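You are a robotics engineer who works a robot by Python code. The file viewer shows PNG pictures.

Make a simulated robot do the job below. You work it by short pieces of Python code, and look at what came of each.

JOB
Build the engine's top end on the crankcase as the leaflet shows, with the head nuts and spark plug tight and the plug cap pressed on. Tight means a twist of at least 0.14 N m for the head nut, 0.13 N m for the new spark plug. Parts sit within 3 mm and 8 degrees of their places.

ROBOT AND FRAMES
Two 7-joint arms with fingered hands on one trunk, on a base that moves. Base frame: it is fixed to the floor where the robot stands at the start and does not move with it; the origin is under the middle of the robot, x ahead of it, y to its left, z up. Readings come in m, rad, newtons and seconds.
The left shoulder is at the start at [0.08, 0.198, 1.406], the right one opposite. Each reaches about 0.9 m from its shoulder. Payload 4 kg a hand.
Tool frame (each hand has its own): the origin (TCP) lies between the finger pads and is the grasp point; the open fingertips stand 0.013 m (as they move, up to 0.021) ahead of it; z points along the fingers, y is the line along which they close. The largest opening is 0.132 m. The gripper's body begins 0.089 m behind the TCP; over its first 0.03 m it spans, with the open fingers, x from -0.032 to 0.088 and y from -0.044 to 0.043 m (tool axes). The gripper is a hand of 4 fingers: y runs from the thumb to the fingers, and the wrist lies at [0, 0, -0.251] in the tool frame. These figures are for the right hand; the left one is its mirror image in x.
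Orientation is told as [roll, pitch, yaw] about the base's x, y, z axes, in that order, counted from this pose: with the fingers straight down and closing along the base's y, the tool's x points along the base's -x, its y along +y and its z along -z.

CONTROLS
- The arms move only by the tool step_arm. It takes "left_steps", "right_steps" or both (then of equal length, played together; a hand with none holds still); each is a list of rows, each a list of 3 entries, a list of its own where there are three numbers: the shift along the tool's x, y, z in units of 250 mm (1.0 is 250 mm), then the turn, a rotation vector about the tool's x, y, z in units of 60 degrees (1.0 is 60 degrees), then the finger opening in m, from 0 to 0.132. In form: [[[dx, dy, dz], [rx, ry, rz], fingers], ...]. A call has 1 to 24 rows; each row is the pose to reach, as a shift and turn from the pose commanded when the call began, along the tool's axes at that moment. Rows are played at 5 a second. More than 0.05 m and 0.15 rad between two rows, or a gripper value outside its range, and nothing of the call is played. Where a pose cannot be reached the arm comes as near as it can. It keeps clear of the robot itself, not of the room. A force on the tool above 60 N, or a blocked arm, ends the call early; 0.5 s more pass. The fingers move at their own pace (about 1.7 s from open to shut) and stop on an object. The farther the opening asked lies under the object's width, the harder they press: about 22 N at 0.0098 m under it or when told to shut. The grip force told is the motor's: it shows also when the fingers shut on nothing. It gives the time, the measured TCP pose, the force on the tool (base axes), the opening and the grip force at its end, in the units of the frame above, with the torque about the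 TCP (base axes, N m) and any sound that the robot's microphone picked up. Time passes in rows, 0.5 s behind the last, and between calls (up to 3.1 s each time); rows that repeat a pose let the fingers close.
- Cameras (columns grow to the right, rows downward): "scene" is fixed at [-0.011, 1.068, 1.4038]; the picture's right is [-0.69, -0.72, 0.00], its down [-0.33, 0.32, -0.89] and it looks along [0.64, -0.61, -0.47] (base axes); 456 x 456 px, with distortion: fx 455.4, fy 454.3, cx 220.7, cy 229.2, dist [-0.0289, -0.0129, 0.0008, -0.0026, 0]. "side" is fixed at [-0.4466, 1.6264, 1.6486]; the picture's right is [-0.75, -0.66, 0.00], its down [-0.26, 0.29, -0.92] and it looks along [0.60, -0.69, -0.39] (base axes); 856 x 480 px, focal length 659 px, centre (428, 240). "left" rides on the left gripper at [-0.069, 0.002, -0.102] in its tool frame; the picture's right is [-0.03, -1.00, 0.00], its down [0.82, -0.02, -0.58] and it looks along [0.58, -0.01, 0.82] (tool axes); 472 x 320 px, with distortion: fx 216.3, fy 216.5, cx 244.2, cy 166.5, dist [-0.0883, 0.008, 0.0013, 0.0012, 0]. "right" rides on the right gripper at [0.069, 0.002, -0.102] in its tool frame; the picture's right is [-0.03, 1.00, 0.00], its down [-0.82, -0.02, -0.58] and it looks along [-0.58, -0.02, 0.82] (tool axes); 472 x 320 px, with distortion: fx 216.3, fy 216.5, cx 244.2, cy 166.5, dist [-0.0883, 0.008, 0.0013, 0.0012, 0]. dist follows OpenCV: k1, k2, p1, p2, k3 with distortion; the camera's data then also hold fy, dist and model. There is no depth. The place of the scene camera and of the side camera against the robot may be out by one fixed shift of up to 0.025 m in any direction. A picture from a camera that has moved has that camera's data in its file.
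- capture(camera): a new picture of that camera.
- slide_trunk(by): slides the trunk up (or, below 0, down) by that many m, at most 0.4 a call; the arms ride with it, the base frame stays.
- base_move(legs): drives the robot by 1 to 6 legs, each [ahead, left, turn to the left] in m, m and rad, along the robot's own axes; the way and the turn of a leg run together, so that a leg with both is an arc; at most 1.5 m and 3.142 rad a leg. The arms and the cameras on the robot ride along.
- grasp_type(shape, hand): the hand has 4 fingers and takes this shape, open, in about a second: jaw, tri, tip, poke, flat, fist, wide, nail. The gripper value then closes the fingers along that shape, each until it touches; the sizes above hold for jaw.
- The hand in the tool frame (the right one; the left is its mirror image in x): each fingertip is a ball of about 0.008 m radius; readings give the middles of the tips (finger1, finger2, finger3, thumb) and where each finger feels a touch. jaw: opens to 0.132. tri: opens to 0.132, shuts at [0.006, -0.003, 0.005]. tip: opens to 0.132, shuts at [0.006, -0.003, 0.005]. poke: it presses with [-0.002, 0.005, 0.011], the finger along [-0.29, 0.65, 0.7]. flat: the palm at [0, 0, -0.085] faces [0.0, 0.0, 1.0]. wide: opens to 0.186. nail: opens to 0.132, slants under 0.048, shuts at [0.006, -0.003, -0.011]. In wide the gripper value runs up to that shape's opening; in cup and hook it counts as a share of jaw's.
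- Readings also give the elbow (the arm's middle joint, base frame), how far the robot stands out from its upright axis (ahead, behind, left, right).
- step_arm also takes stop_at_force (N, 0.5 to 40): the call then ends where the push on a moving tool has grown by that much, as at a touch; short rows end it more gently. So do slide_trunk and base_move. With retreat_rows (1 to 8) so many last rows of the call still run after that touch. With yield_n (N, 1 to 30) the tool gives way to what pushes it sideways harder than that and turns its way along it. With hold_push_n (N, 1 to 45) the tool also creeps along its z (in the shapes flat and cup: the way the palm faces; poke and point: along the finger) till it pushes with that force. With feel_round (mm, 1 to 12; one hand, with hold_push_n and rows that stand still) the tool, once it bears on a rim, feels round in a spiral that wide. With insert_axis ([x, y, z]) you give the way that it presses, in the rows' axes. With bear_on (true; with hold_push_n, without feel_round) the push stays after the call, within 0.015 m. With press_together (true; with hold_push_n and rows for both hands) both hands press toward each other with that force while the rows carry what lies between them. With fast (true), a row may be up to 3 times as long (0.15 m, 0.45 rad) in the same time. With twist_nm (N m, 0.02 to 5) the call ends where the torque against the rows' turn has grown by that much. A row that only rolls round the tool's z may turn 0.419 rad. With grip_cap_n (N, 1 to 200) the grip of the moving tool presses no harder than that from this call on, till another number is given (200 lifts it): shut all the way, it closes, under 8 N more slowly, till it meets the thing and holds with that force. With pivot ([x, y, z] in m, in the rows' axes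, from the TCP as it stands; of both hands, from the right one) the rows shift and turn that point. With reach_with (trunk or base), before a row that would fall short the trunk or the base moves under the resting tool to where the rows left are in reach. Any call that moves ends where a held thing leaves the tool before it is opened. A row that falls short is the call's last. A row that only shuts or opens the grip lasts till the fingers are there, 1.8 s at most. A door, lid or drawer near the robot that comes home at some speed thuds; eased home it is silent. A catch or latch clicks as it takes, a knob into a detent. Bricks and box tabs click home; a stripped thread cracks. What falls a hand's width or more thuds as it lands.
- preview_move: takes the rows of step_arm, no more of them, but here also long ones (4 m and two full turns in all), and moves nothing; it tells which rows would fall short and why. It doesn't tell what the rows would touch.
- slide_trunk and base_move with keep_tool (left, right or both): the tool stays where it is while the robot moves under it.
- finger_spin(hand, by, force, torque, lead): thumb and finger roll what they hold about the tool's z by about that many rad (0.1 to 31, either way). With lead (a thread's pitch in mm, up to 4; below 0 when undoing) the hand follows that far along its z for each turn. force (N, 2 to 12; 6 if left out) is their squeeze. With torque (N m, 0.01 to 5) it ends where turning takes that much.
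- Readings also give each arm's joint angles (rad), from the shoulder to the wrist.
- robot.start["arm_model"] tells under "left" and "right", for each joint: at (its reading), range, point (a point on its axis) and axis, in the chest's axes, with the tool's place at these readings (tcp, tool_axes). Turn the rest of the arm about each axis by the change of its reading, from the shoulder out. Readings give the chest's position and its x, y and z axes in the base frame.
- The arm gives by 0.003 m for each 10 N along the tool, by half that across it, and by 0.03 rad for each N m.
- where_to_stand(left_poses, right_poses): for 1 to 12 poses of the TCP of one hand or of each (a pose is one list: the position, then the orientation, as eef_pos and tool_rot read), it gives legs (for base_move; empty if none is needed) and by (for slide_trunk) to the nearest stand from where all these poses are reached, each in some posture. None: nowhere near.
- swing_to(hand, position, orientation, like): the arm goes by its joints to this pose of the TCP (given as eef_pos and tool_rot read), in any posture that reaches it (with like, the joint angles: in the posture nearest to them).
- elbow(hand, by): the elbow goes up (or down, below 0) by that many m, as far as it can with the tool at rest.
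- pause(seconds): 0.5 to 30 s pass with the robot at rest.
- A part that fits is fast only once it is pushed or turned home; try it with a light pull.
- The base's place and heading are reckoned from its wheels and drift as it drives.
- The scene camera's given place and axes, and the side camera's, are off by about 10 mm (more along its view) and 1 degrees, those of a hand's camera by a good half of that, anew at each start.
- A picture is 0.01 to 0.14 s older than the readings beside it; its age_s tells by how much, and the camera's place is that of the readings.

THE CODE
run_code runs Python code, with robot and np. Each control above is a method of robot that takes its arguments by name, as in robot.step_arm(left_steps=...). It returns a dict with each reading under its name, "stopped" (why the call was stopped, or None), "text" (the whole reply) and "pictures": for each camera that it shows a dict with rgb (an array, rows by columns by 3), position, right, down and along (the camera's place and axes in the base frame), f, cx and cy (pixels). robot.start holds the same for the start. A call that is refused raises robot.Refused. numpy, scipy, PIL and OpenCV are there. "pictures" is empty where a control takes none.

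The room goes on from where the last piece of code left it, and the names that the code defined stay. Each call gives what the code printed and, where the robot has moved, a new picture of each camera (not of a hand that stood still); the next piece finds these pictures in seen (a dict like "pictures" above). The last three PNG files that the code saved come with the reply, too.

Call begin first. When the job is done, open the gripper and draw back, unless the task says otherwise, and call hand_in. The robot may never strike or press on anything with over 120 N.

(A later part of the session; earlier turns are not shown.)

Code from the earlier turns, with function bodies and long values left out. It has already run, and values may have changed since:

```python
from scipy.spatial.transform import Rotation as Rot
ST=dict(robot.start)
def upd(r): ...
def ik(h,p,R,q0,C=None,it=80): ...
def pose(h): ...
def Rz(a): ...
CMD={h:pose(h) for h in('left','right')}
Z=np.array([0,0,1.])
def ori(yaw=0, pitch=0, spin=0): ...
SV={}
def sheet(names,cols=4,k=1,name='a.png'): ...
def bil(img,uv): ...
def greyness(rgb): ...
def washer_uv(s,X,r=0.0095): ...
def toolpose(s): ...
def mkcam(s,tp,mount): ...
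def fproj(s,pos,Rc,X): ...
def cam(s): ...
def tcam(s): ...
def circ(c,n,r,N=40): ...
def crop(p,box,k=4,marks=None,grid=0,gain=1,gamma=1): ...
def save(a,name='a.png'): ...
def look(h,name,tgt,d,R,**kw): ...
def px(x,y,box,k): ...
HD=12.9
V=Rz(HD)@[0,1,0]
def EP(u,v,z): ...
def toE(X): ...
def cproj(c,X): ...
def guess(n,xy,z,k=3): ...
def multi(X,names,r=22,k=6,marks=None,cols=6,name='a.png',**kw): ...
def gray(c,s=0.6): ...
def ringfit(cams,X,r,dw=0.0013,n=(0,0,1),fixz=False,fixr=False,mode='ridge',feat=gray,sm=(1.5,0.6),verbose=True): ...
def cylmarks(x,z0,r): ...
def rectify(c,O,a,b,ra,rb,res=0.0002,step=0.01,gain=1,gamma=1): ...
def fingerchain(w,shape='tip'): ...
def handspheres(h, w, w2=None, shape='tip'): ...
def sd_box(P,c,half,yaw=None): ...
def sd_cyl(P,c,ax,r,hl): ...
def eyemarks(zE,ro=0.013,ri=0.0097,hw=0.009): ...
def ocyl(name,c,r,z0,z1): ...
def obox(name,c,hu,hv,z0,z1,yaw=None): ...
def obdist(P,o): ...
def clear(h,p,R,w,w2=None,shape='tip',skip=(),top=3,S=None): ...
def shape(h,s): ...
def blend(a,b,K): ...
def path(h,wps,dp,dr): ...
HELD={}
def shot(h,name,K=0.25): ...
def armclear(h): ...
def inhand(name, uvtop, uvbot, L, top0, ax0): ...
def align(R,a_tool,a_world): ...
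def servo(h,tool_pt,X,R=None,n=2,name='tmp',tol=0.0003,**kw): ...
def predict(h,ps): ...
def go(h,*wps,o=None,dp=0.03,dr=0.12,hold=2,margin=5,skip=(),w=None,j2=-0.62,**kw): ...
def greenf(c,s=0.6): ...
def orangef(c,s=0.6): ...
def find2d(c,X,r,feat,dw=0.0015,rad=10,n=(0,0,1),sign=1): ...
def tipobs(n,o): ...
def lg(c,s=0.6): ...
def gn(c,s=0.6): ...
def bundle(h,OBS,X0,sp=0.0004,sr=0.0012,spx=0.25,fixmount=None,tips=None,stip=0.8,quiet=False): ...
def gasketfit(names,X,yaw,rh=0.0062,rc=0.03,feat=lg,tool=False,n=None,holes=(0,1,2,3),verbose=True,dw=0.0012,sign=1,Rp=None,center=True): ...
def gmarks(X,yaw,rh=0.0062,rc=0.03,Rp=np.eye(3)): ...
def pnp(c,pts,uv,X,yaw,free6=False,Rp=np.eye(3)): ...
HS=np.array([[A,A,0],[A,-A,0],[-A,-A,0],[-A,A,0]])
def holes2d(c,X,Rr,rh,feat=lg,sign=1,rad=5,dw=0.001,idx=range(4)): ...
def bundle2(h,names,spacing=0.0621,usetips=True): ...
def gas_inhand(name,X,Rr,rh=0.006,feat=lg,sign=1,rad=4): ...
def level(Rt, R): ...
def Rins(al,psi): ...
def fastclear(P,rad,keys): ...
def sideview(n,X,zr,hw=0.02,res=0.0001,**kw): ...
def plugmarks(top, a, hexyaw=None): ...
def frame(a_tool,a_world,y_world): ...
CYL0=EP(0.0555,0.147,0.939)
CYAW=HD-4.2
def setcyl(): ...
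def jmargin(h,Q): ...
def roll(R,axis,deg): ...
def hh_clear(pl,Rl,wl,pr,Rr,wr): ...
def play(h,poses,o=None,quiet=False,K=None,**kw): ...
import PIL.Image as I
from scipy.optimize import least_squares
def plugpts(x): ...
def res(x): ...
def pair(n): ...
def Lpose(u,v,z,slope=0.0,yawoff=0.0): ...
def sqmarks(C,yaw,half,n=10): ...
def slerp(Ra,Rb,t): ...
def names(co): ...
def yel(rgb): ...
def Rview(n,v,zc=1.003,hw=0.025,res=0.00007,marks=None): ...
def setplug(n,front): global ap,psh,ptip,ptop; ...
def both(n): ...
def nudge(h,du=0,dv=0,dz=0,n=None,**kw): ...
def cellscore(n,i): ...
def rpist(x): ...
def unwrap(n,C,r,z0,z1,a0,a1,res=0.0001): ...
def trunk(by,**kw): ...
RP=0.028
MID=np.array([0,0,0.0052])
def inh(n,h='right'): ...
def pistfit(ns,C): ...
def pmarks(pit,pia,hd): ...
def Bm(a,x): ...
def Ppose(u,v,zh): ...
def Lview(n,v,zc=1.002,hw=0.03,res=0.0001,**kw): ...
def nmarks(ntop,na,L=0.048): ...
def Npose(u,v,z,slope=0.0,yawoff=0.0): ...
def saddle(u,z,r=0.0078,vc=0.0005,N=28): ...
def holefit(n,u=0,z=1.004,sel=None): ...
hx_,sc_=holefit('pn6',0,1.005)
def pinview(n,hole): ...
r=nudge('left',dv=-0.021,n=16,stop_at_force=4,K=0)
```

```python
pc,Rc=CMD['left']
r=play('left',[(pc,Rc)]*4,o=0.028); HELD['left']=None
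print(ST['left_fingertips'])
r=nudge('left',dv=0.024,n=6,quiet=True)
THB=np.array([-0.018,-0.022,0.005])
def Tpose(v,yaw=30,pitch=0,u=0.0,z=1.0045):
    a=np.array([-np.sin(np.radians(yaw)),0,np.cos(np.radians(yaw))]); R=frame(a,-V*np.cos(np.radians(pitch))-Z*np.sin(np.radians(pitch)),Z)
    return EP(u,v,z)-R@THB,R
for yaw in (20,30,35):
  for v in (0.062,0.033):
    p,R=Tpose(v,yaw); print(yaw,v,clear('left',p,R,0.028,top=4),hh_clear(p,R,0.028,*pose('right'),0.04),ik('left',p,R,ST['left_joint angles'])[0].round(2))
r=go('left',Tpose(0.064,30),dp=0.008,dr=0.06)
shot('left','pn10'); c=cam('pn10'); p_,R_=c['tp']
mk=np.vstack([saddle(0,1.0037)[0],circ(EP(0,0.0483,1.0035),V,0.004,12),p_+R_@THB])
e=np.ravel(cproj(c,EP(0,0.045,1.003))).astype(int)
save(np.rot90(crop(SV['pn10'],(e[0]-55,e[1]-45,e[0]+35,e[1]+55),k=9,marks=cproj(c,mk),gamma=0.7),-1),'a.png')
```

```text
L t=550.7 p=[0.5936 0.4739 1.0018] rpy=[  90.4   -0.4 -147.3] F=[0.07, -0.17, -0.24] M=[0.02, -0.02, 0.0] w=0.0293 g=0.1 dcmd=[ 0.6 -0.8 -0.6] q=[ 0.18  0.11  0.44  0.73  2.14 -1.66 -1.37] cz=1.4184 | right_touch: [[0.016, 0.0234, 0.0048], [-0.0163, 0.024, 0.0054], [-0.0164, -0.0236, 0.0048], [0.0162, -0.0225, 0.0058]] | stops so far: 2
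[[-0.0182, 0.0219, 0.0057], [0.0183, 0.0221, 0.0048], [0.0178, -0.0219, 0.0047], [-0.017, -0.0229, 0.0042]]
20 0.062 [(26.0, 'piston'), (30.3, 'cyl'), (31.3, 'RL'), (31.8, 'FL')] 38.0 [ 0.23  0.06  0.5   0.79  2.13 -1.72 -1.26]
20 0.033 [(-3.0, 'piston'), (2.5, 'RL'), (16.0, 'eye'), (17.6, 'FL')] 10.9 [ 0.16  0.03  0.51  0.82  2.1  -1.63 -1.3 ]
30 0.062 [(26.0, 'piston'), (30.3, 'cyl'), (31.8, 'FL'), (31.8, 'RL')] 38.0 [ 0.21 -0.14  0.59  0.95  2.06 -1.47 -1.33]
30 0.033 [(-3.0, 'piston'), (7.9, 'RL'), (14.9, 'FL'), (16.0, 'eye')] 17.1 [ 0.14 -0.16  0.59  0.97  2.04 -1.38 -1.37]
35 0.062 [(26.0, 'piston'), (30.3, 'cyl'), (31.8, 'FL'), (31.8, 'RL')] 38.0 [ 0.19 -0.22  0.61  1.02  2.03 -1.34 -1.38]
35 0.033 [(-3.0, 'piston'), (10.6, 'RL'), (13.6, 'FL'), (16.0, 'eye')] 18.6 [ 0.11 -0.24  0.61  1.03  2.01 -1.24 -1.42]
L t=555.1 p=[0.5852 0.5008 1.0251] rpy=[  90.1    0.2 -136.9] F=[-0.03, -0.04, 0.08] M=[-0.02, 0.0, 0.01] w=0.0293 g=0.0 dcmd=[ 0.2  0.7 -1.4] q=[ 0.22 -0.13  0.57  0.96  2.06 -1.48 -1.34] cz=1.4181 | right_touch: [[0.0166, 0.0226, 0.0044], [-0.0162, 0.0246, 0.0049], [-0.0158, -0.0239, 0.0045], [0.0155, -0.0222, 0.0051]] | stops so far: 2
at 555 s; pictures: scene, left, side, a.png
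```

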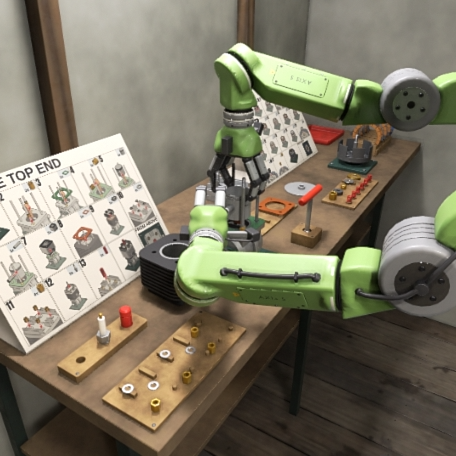

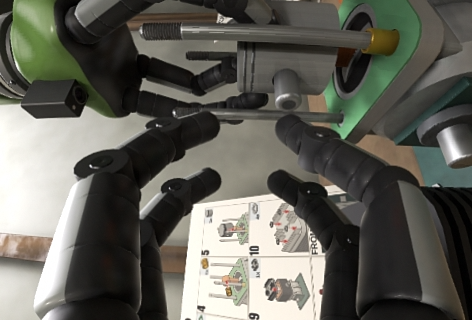

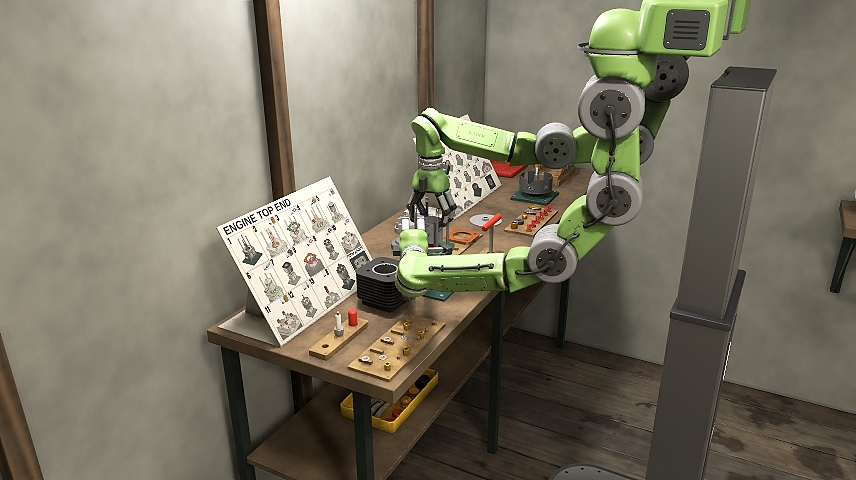

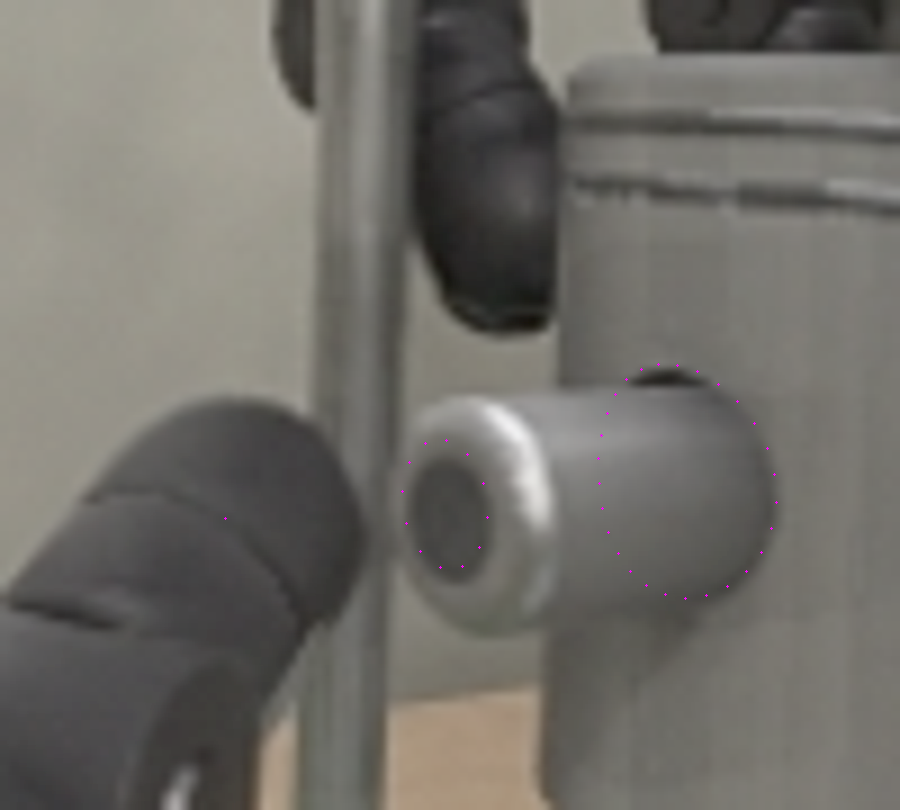

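```python
r=nudge('left',dv=-0.024,dz=-0.0005,n=16,stop_at_force=5,K=0.2); print(r['stopped'])
def thview(n):
    shot('left',n); c=cam(n); p_,R_=c['tp']; print('ball',toE(p_+R_@THB).round(4),ST['left_force'],ST['right_force'])
    mk=np.vstack([saddle(0,1.0037)[0],p_+R_@THB])
    e=np.ravel(cproj(c,EP(0,0.033,1.003))).astype(int)
    save(np.rot90(crop(SV[n],(e[0]-45,e[1]-45,e[0]+35,e[1]+55),k=9,marks=cproj(c,mk),gamma=0.7),-1),'a.png')
thview('pn11')
```

```text
L t=559.2 p=[0.5902 0.4781 1.0239] rpy=[  90.1    0.2 -136.9] F=[-0.02, 0.09, -0.16] M=[0.03, -0.02, 0.0] w=0.0293 g=0.1 dcmd=[-0.3  0.8 -1.3] q=[ 0.16 -0.14  0.56  0.98  2.05 -1.4  -1.37] cz=1.4181 | right_touch: [[0.0165, 0.0229, 0.0051], [-0.0156, 0.0244, 0.005], [-0.0153, -0.0238, 0.0046], [0.0159, -0.0217, 0.0044]] | stops so far: 2
None
ball [0.0002 0.0408 1.0026] [-0.4, 0.5, -0.1] [0.1, -0.3, -0.9]
at 559 s; pictures: scene, left, side, a.png
```

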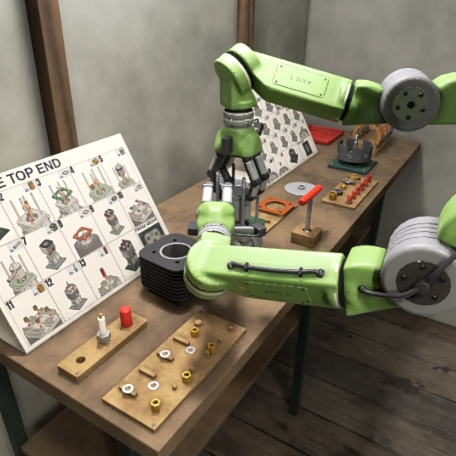

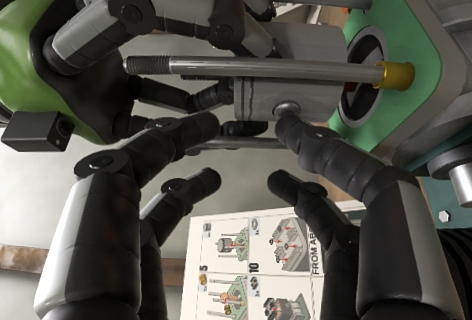

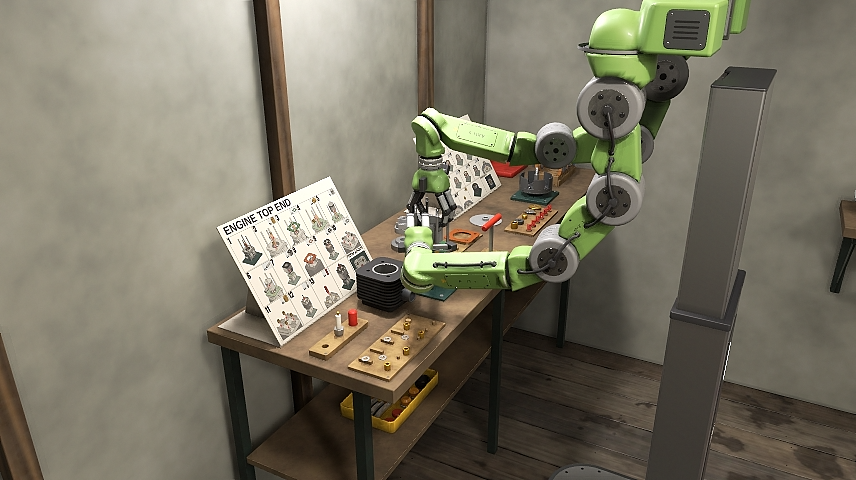

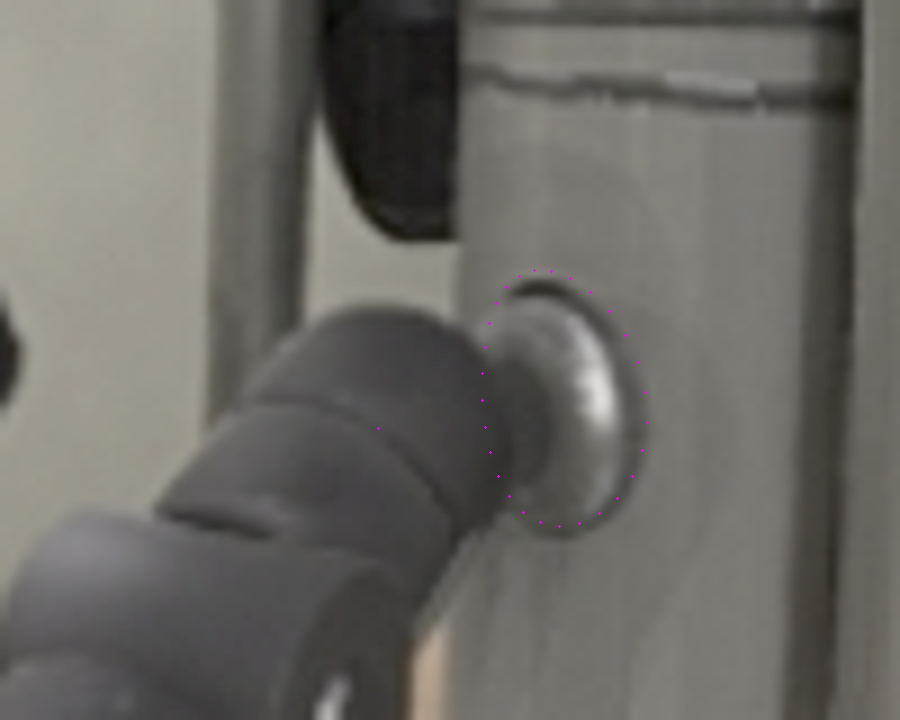

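```python
r=nudge('left',dv=-0.0056,dz=0.0006,n=6,stop_at_force=4,K=0.2); print(r['stopped'])
thview('pn12'); a=np.array(I.open('a.png'))
r=nudge('left',dv=0.03,n=6,K=0.3,quiet=True)
thview('pn13'); b=np.array(I.open('a.png')); save(np.hstack([a,b]),'a.png')
```

```text
L t=561.3 p=[0.5917 0.472  1.0244] rpy=[  90.1    0.2 -136.9] F=[0.07, 0.26, -0.27] M=[0.0, 0.0, 0.02] w=0.0293 g=0.0 dcmd=[ 0.1 -0.1 -0.8] q=[ 0.14 -0.15  0.56  0.98  2.04 -1.38 -1.38] cz=1.4181 | right_touch: [[0.0161, 0.0231, 0.005], [-0.0163, 0.0238, 0.0046], [-0.0162, -0.0243, 0.0061], [0.016, -0.0224, 0.0039]] | stops so far: 2
None
ball [0.0002 0.0351 1.0031] [-0.3, 0.3, 0.5] [1.1, -0.4, -0.2]
ball [-0.0001  0.065   1.0034] [-0.2, 1.1, 0.3] [0.4, -1.4, 0.1]
at 563 s; pictures: scene, left, side, a.png
```

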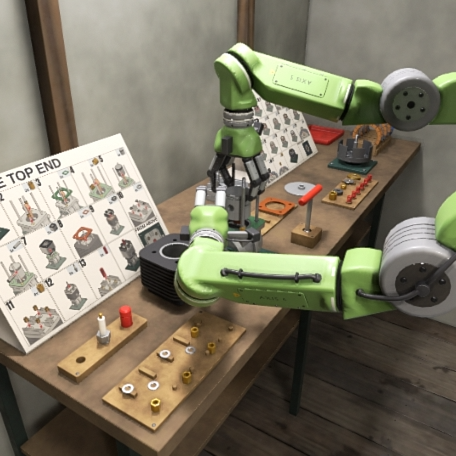

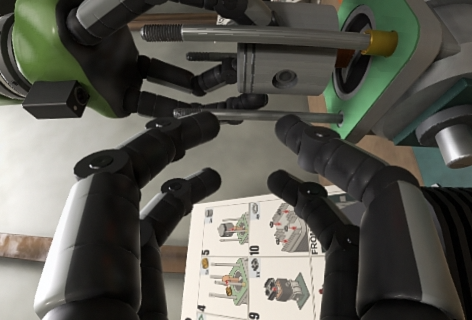

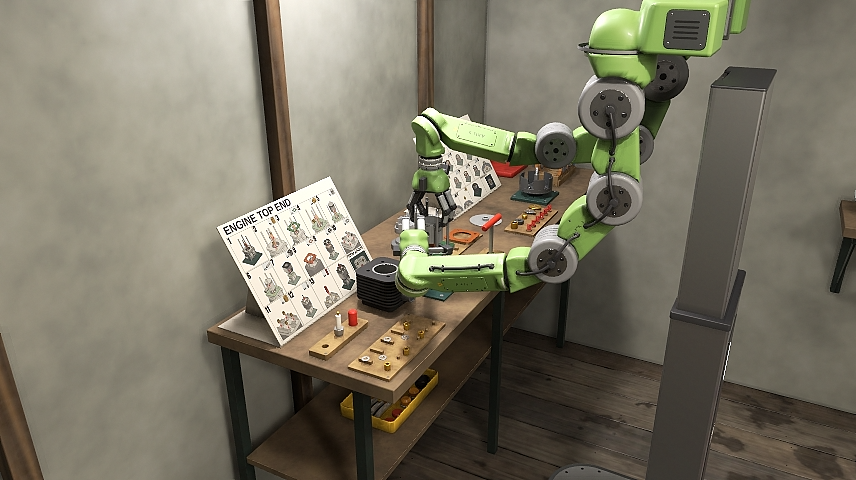

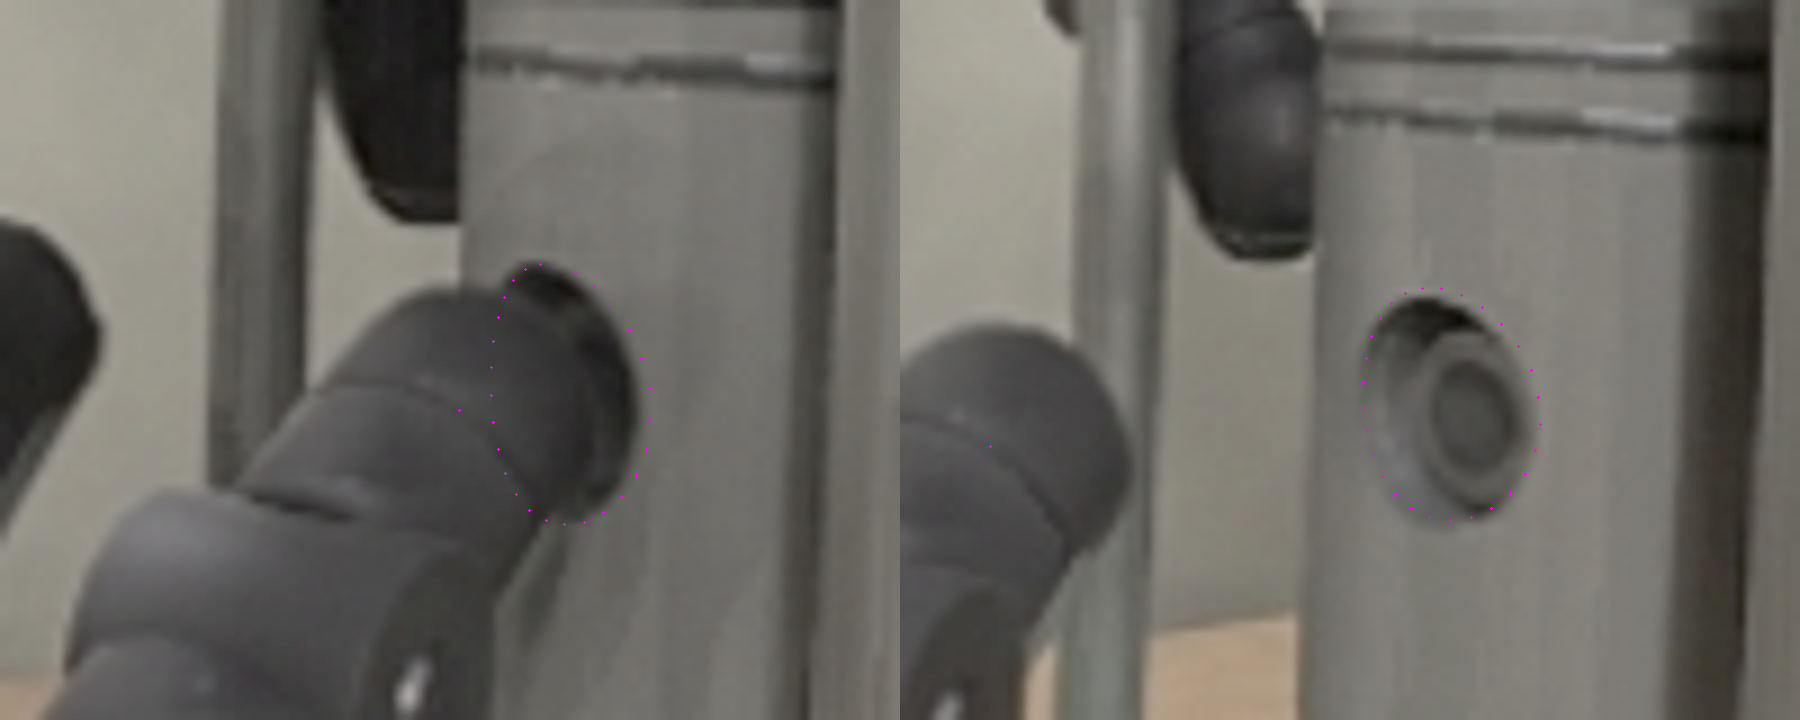

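```python
pc,Rc=CMD['right']
r=play('right',[(pc,Rc)]*4,o=0.056); HELD['right']=None
print(ST['right_fingertips'])
r=nudge('right',dz=0.085,n=17,stop_at_force=5); print(r['stopped'])
shot('right','pp6'); shot('left','pn14')
c=cam('pp6'); mk=np.vstack([circ(EP(0,0,1.0315),Z,RP),circ(EP(0,0,0.9765),Z,RP)])
a=crop(SV['pp6'],(180,40,300,170),k=6,marks=cproj(c,mk))
c=cam('pn14'); b=np.rot90(crop(SV['pn14'],(215,-0,345,120),k=6,marks=cproj(c,mk)),-1)
save(np.hstack([a,b]),'a.png')
```

```text
R t=565.1 p=[0.5903 0.4207 1.0241] rpy=[  0.5   1.  102.8] F=[0.02, 0.15, 0.35] M=[-0.01, -0.01, 0.01] w=0.0575 g=0.1 dcmd=[-0.6 -1.  -0.3] q=[-0.37  0.28  0.99  0.53  2.3   2.28 -0.49] cz=1.4181 | stops so far: 2
[[0.0176, 0.0359, 0.0049], [-0.0177, 0.036, 0.0052], [-0.0177, -0.0358, 0.0052], [0.0186, -0.0368, 0.0049]]
R t=569.1 p=[0.5896 0.4199 1.1085] rpy=[  0.5   1.  102.8] F=[-0.1, 0.19, 0.08] M=[0.01, -0.05, 0.01] w=0.0572 g=0.1 dcmd=[-1.3 -1.8 -0.9] q=[-0.37  0.33  1.2   0.39  2.13  2.52 -0.66] cz=1.4181 | stops so far: 2
None
at 569 s; pictures: scene, right, side, a.png
```

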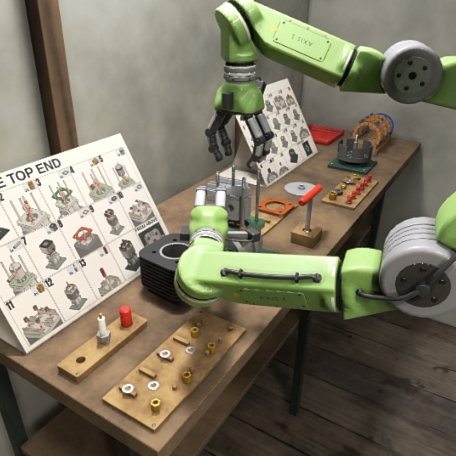

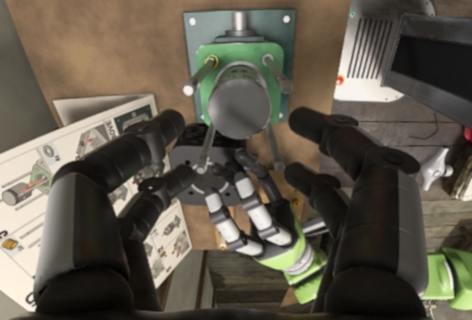

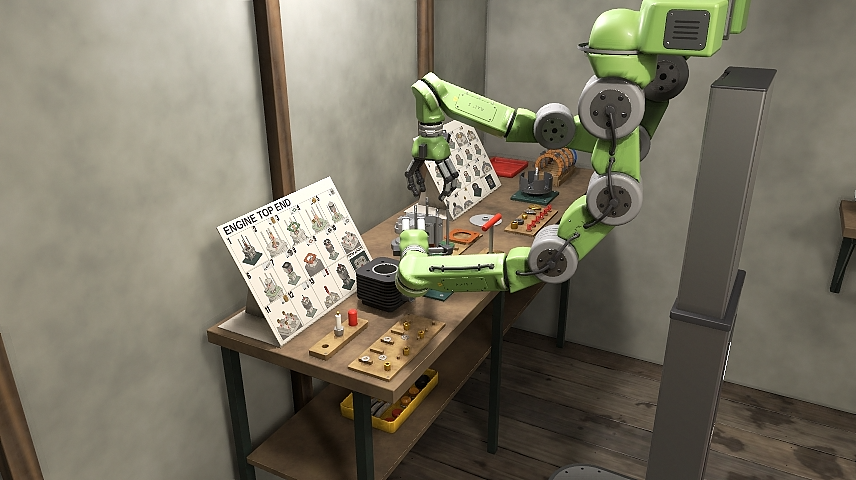

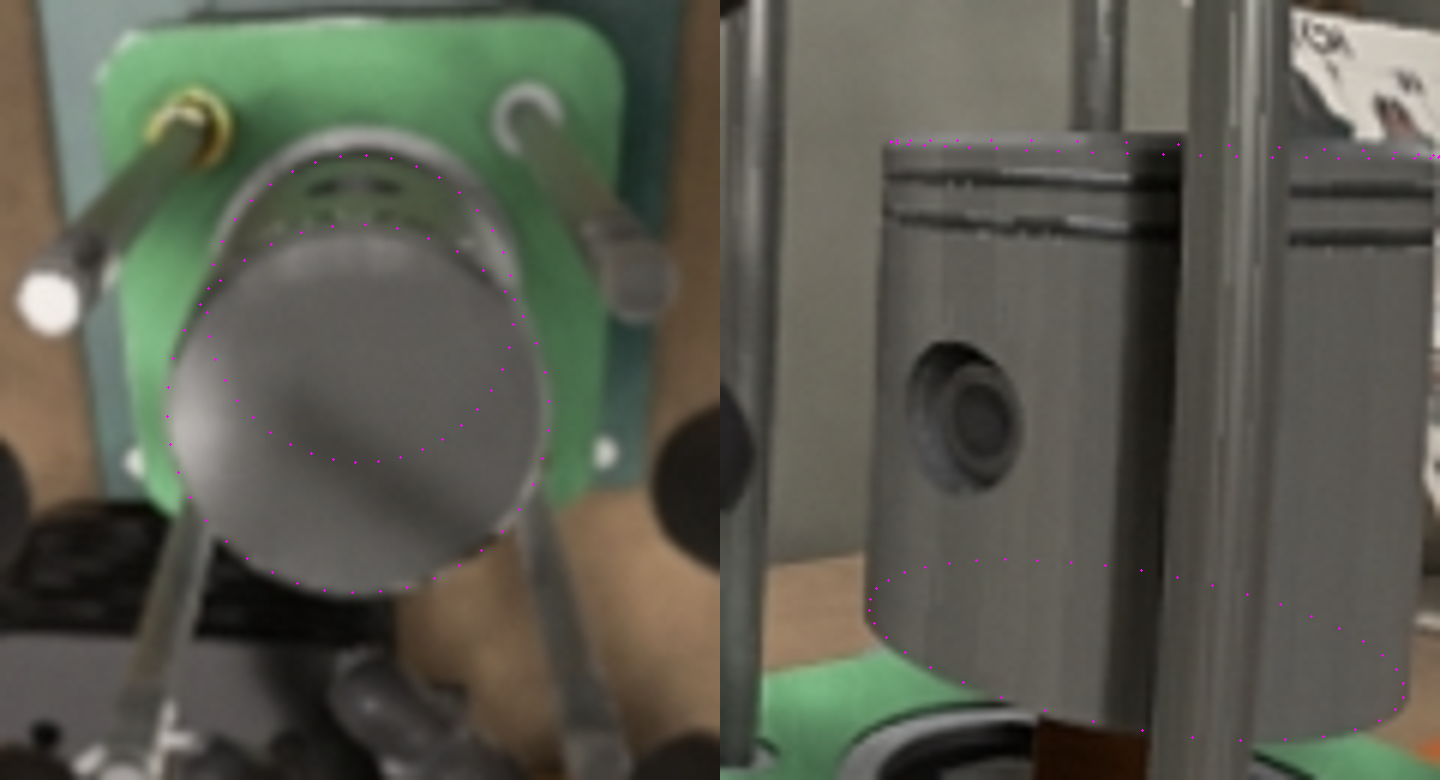

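```python
print(HS)
pc,Rc=CMD['right']; r=go('right',(pc+Z*0.02-V*0.18,Rc))
pc,Rc=CMD['left']
Rt=ori(-4.2,0,-180)
pt=CYL0+Z*0.07
r=go('left',(pc+V*0.04+Z*0.06,Rc),(pt+Z*0.03,slerp(Rc,Rt,0.7)),(pt,Rt),margin=8)
r=play('left',[CMD['left']]*2,o=0.132)
shot('left','c0')
c=cam('c0'); mk=np.vstack([sqmarks(CYL0,CYAW,0.0585),circ(CYL0,Z,0.028)])
save(crop(SV['c0'],(140,10,360,200),k=6,marks=cproj(c,mk),gamma=0.7),'a.png')
```

```text
[[ 0.0311  0.0311  0.    ]
 [ 0.0311 -0.0311  0.    ]
 [-0.0311 -0.0311  0.    ]
 [-0.0311  0.0311  0.    ]]
  pred q [-0.02  0.2   1.45  0.29  2.1   2.55 -1.04] err 0.0
R t=571.2 p=[0.6309 0.2465 1.1278] rpy=[  0.3   0.9 102.9] F=[0.07, -0.28, 0.08] M=[0.0, 0.0, 0.02] w=0.0572 g=0.1 dcmd=[ 0.5  1.1 -1.1] q=[-0.01  0.19  1.44  0.32  2.1   2.56 -1.04] cz=1.4181 | stops so far: 2
L t=575.4 p=[0.6108 0.576  1.0079] rpy=[  -0.1    0.  -171.1] F=[0.41, 0.65, -0.05] M=[-0.01, -0.02, -0.01] w=0.0294 g=0.0 dcmd=[ 0.  -1.5 -1.1] q=[-0.12  0.43  0.68  0.71  0.83 -2.28 -0.67] cz=1.4172 | stops so far: 2
L t=577.7 p=[0.6097 0.5777 1.0089] rpy=[  -0.1    0.  -171.1] F=[0.13, -0.04, 0.08] M=[-0.01, 0.0, 0.01] w=0.1318 g=0.0 dcmd=[-1.1  1.2  0.6] q=[-0.12  0.43  0.68  0.71  0.83 -2.29 -0.67] cz=1.4172 | stops so far: 2
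at 578 s; pictures: scene, right, left, side, a.png
```

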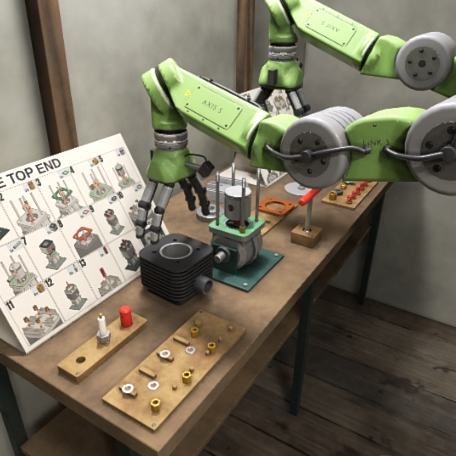

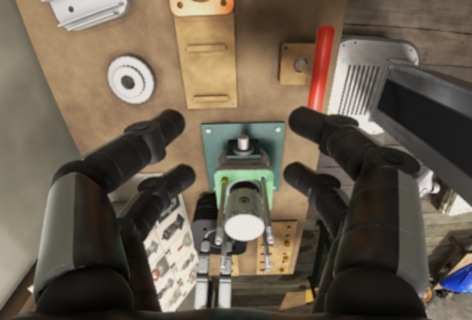

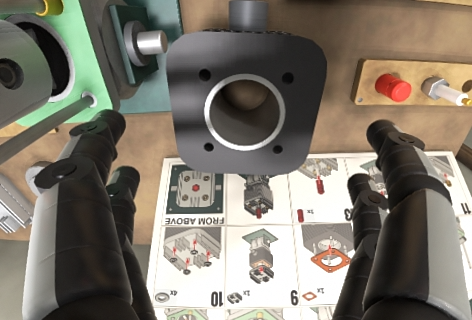

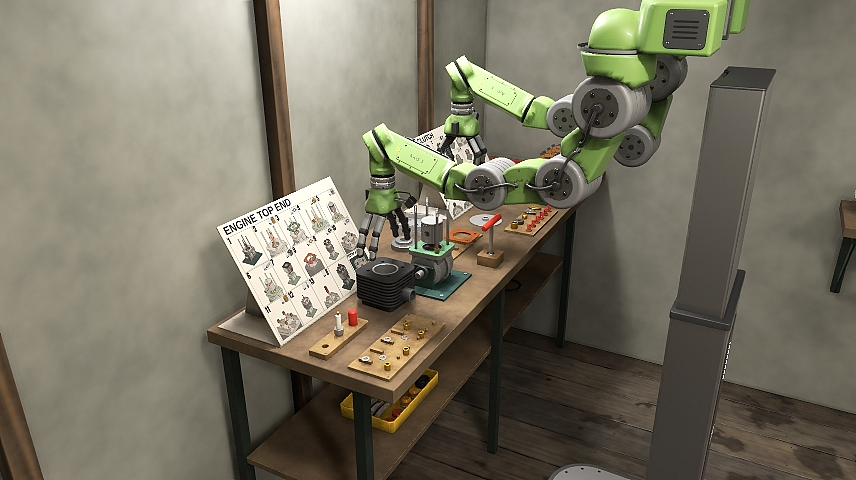

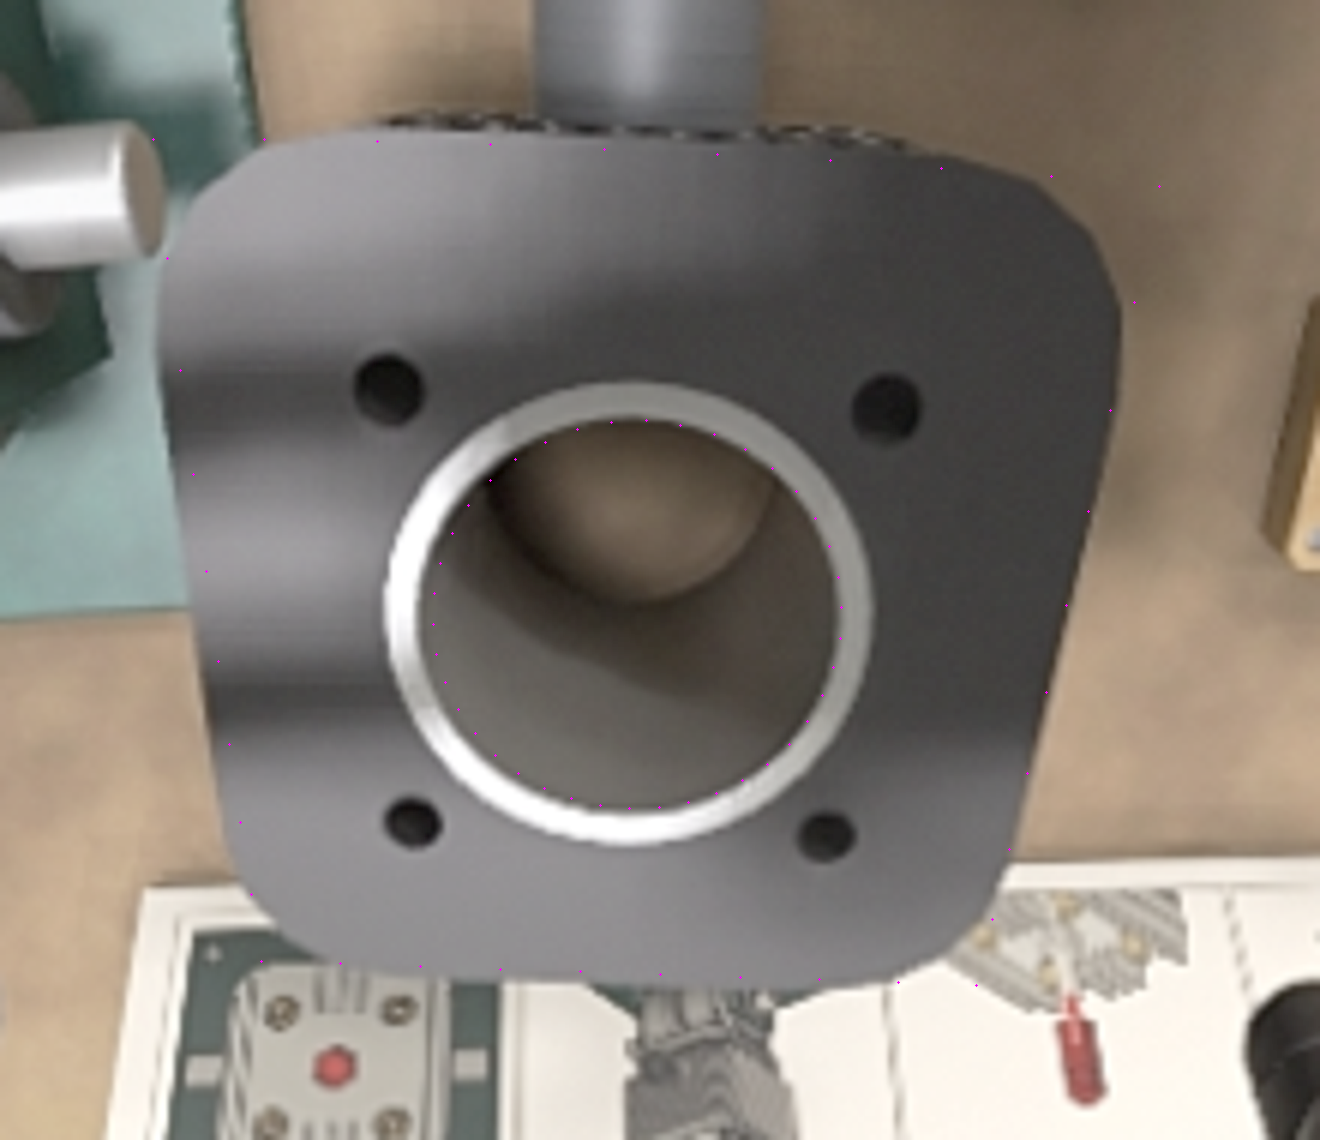

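```python
uv=holes2d(c,CYL0,Rz(CYAW),0.0045)
Xc,Rcy=pnp(c,HS,uv,CYL0,CYAW)
yawc=np.degrees(np.arctan2(Rcy[1,0],Rcy[0,0])); print(Xc,yawc)
x_=ringfit(['c0'],Xc,0.0315,mode='ridge',dw=0.0035,fixz=True)
im=rectify(c,Xc,-Rcy[:,1],-Rcy[:,0],(-0.07,0.07),(-0.07,0.07),0.00015,gamma=0.7); save(im,'a.png')
CYL0=Xc.copy(); CYAW=yawc; setcyl(); obox('cyl',CYL0,.0605,.0605,.85,CYL0[2],CYAW)
for spin in (-180,-90,-270):
  for dep in (0.012,0.02):
    R=ori(CYAW-HD,0,spin); p=CYL0-Z*dep-R@MID
    q,e=ik('left',p,R,ST['left_joint angles']); print(spin,dep,clear('left',p,R,0.132,top=4),q.round(2))
```

```text
pnp [ 0.422 -1.114  0.61   0.113] res 0.09
[0.6112 0.5764 0.9396] 8.812500452474366
[0.6113 0.5762 0.9396 0.0309] [114.]
-180 0.012 [(4.4, 'cyl'), (10.3, 'case'), (16.3, 'deck'), (24.7, 'shaft')] [-0.11  0.5   0.44  0.71  0.67 -2.01 -0.83]
-180 0.02 [(2.1, 'cyl'), (10.3, 'case'), (16.3, 'deck'), (20.0, 'shaft')] [-0.11  0.51  0.41  0.71  0.65 -1.98 -0.85]
-90 0.012 [(4.4, 'cyl'), (20.4, 'stub'), (22.1, 'RL'), (41.1, 'piston')] [-0.11  0.45  0.63  0.5   0.62 -1.92  0.69]
-90 0.02 [(2.1, 'cyl'), (13.2, 'stub'), (22.1, 'RL'), (40.6, 'piston')] [-0.11  0.46  0.6   0.5   0.61 -1.89  0.68]
-270 0.012 [(4.4, 'cyl'), (20.4, 'stub'), (50.3, 'shaft'), (50.6, 'leaf')] [-0.11  0.55  0.27  0.85  0.7  -2.07 -2.37]
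-270 0.02 [(2.1, 'cyl'), (13.2, 'stub'), (46.7, 'leaf'), (48.0, 'shaft')] [-0.11  0.56  0.26  0.84  0.68 -2.04 -2.39]
at 578 s; pictures: a.png
```

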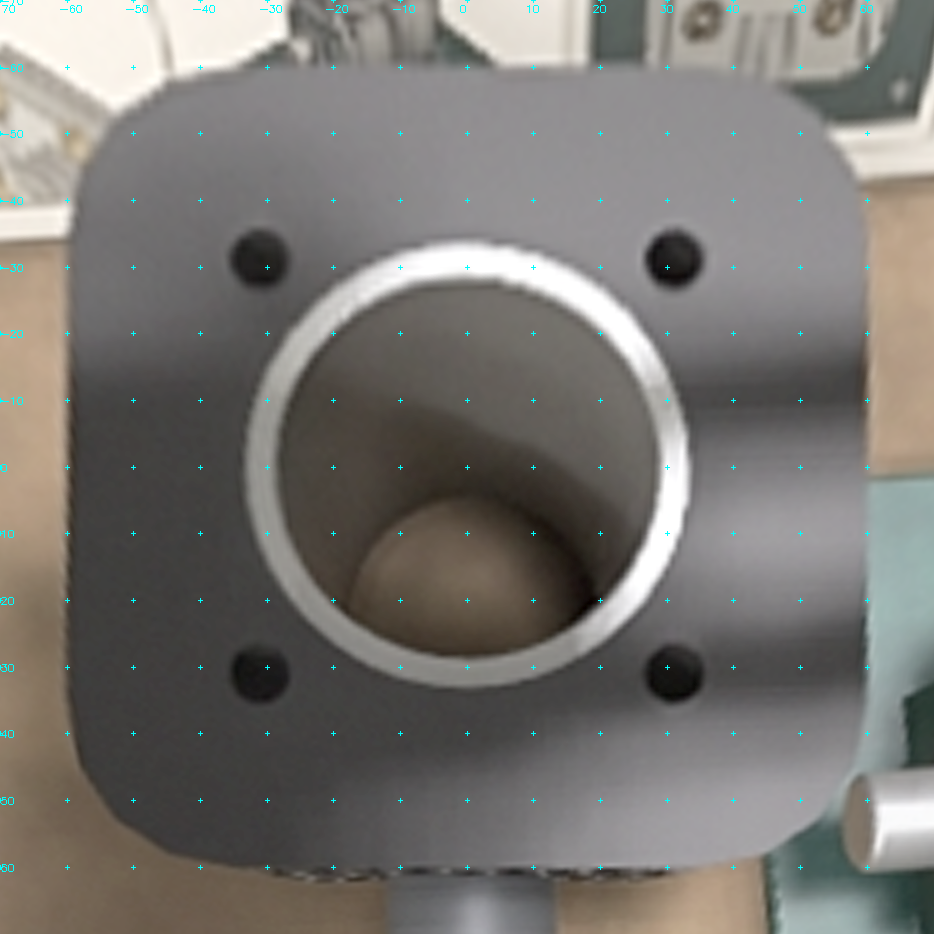

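```python
Rt=ori(CYAW-HD,0,-180)
servo('left',MID,CYL0+Z*0.022,Rt,n=3,name='c1')
c=cam('c1'); uv=holes2d(c,CYL0,Rz(CYAW),0.0045); Xc,Rcy=pnp(c,HS,uv,CYL0,CYAW)
p_,R_=c['tp']; print('cyl in tool',R_.T@(Xc-p_))
r=go('left',(Xc-Z*0.016-Rt@MID,Rt),dp=0.005,margin=2,stop_at_force=4); print(r['stopped'])
shot('left','c2'); c=cam('c2'); uv=holes2d(c,Xc,Rcy,0.0045); X2,R2=pnp(c,HS,uv,Xc,CYAW)
p_,R_=c['tp']; print('cyl in tool',R_.T@(X2-p_),Rot.from_matrix(R_.T@R2).as_euler('xyz',degrees=True))
```

```text
servo err est [ 0.1 -0.1 -0.1] meas [ 0.1 -0.1 -0.2] F [0.5, -0.1, 0.0]
pnp [-0.041  0.626  0.835 -0.027] res 0.18
cyl in tool [ 0.     -0.0007  0.0263]
L t=582.1 p=[0.6108 0.577  0.9293] rpy=[  -0.1    0.  -171.1] F=[0.11, 0.08, 0.0] M=[-0.02, -0.01, 0.0] w=0.1318 g=0.0 dcmd=[-0.4  0.  -0.3] q=[-0.12  0.48  0.46  0.69  0.66 -2.   -0.84] cz=1.4172 | stops so far: 2
None
pnp [-0.619  0.315 -0.016 -0.027] res 0.25
cyl in tool [-0.0005 -0.0004 -0.0109] [179.951   -0.0164   0.0456]
at 582 s; pictures: scene, left, side
```

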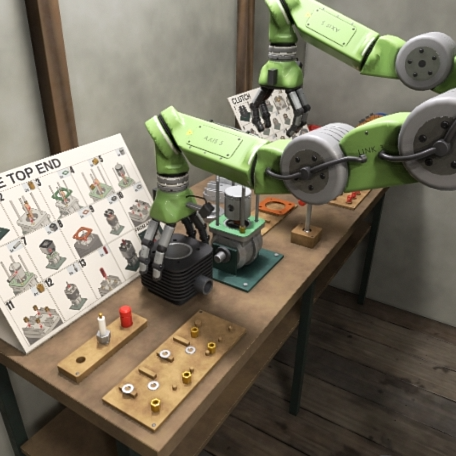

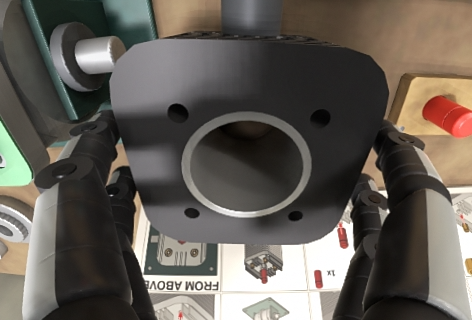

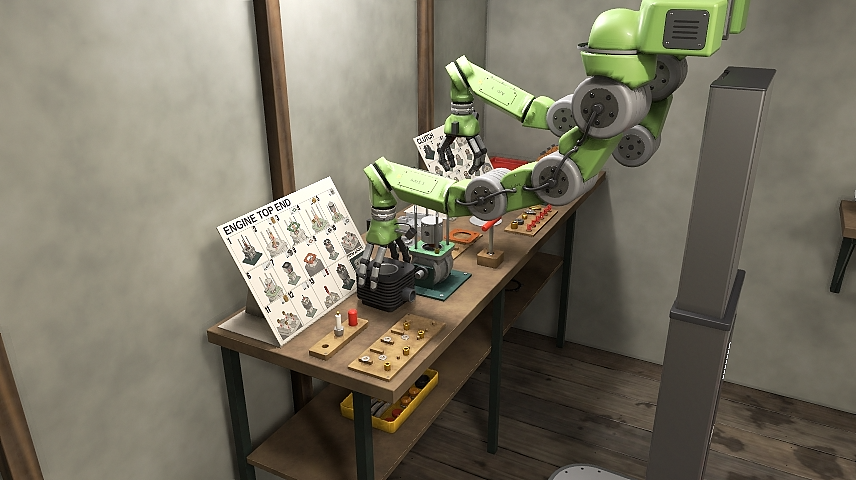

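```python
shape('left','jaw')
pc,Rc=CMD['left']
r=play('left',[(pc,Rc)]*8,o=0.095,grip_cap_n=200)
print(ST['left_fingertips'])
r=play('left',[(pc+Z*s,Rc) for s in (0.002,0.004,0.006,0.009,0.012,0.012,0.012,0.012,0.012)])
def cyl_inhand(n,X0=None,R0_=None):
    c=tcam(n); X0=ctop if X0 is None else X0; R0_=cR if R0_ is None else R0_
    uv=np.array([find2d(c,X0+R0_@HS[i],0.0044,lg,0.001,6,n=R0_[:,2])[0] for i in range(4)])
    un=lambda y:(X0+y[:3]/1000,R0_@Rot.from_rotvec(np.radians(y[3:])).as_matrix())
    s=least_squares(lambda y:(cproj(c,un(y)[0]+HS@un(y)[1].T)-uv).ravel(),np.zeros(6)); print('inhand d',s.x.round(2),'res',np.abs(s.fun).max().round(2)); return un(s.x)
ctop=R_.T@(X2-p_); cR=R_.T@R2
shot('left','c3'); a_,b_=cyl_inhand('c2'); a_,b_=cyl_inhand('c3')
```

```text
L t=585.4 p=[0.6107 0.5773 0.9295] rpy=[  -0.1   -0.1 -171.1] F=[0.18, -0.17, 0.36] M=[0.03, 0.09, -0.04] w=0.1167 g=21.7 dcmd=[-0.4  0.3 -0. ] q=[-0.12  0.48  0.46  0.69  0.66 -2.   -0.84] cz=1.4172 | left_touch: [[-0.0179, 0.06, 0.0056], [0.019, 0.0594, 0.0061], [0.018, -0.0598, 0.006], [-0.0185, -0.0598, 0.0001]] | stops so far: 2
[[-0.0187, 0.0653, 0.0065], [0.018, 0.0646, 0.0069], [0.0182, -0.0647, 0.0055], [-0.018, -0.0648, 0.006]]
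L t=587.9 p=[0.6112 0.577  0.9413] rpy=[  -0.1    0.  -171.1] F=[0.07, -0.17, -12.61] M=[-0.02, -0.01, 0.0] w=0.1167 g=22.3 dcmd=[ 0.1 -0.  -0.2] q=[-0.12  0.46  0.51  0.7   0.69 -2.05 -0.81] cz=1.4182 | left_touch: [[-0.0183, 0.0603, 0.0067], [0.0195, 0.0606, 0.0066], [0.0173, -0.0595, 0.006], [-0.0179, -0.0602, -0.0002]] | stops so far: 2
inhand d [-0.12 -0.07 -0.05 -0.44 -0.09 -0.14] res 0.28
inhand d [-0.09  0.18  0.74 -0.29 -0.58 -0.09] res 0.19
at 588 s; pictures: scene, left, side
```

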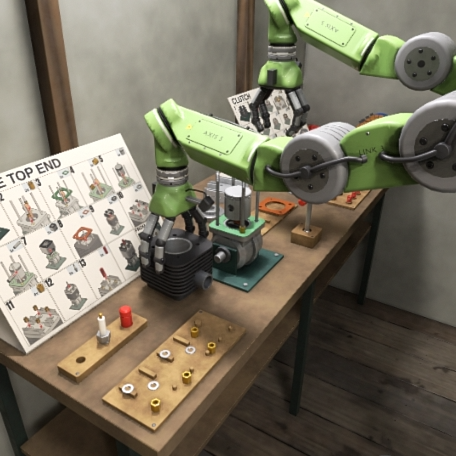

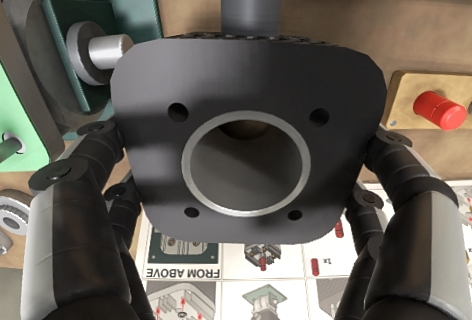

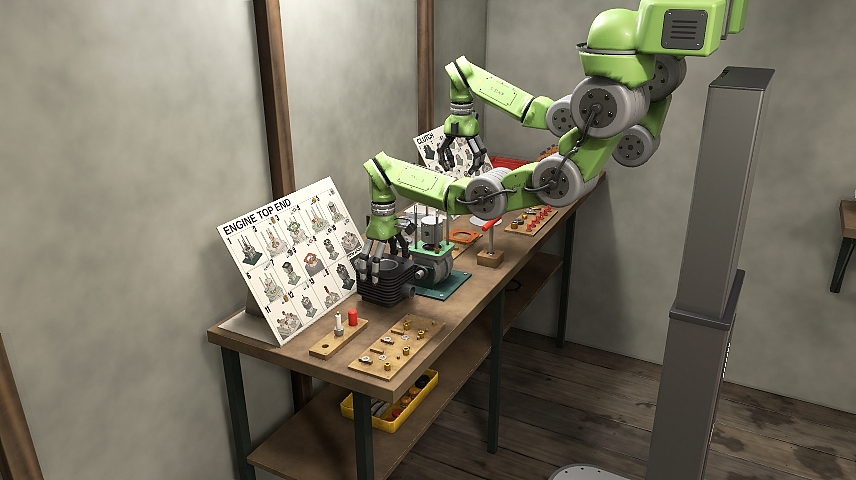

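```python
r=upd(robot.pause(seconds=6)); print(ST['left_mean force'],ST['left_touch'],ST['left_grip_force'])
shot('left','c4'); a_,b_=cyl_inhand('c4')
```

```text
[-0.06, 0.02, -12.78] [[-0.0185, 0.0596, 0.0061], [0.0198, 0.0598, 0.0052], [0.0177, -0.0609, 0.0059], [-0.0185, -0.0603, -0.0007]] 22.0
inhand d [ 0.08 -0.11  1.04 -0.28 -0.23 -0.13] res 0.22
at 594 s; pictures: scene, side
```

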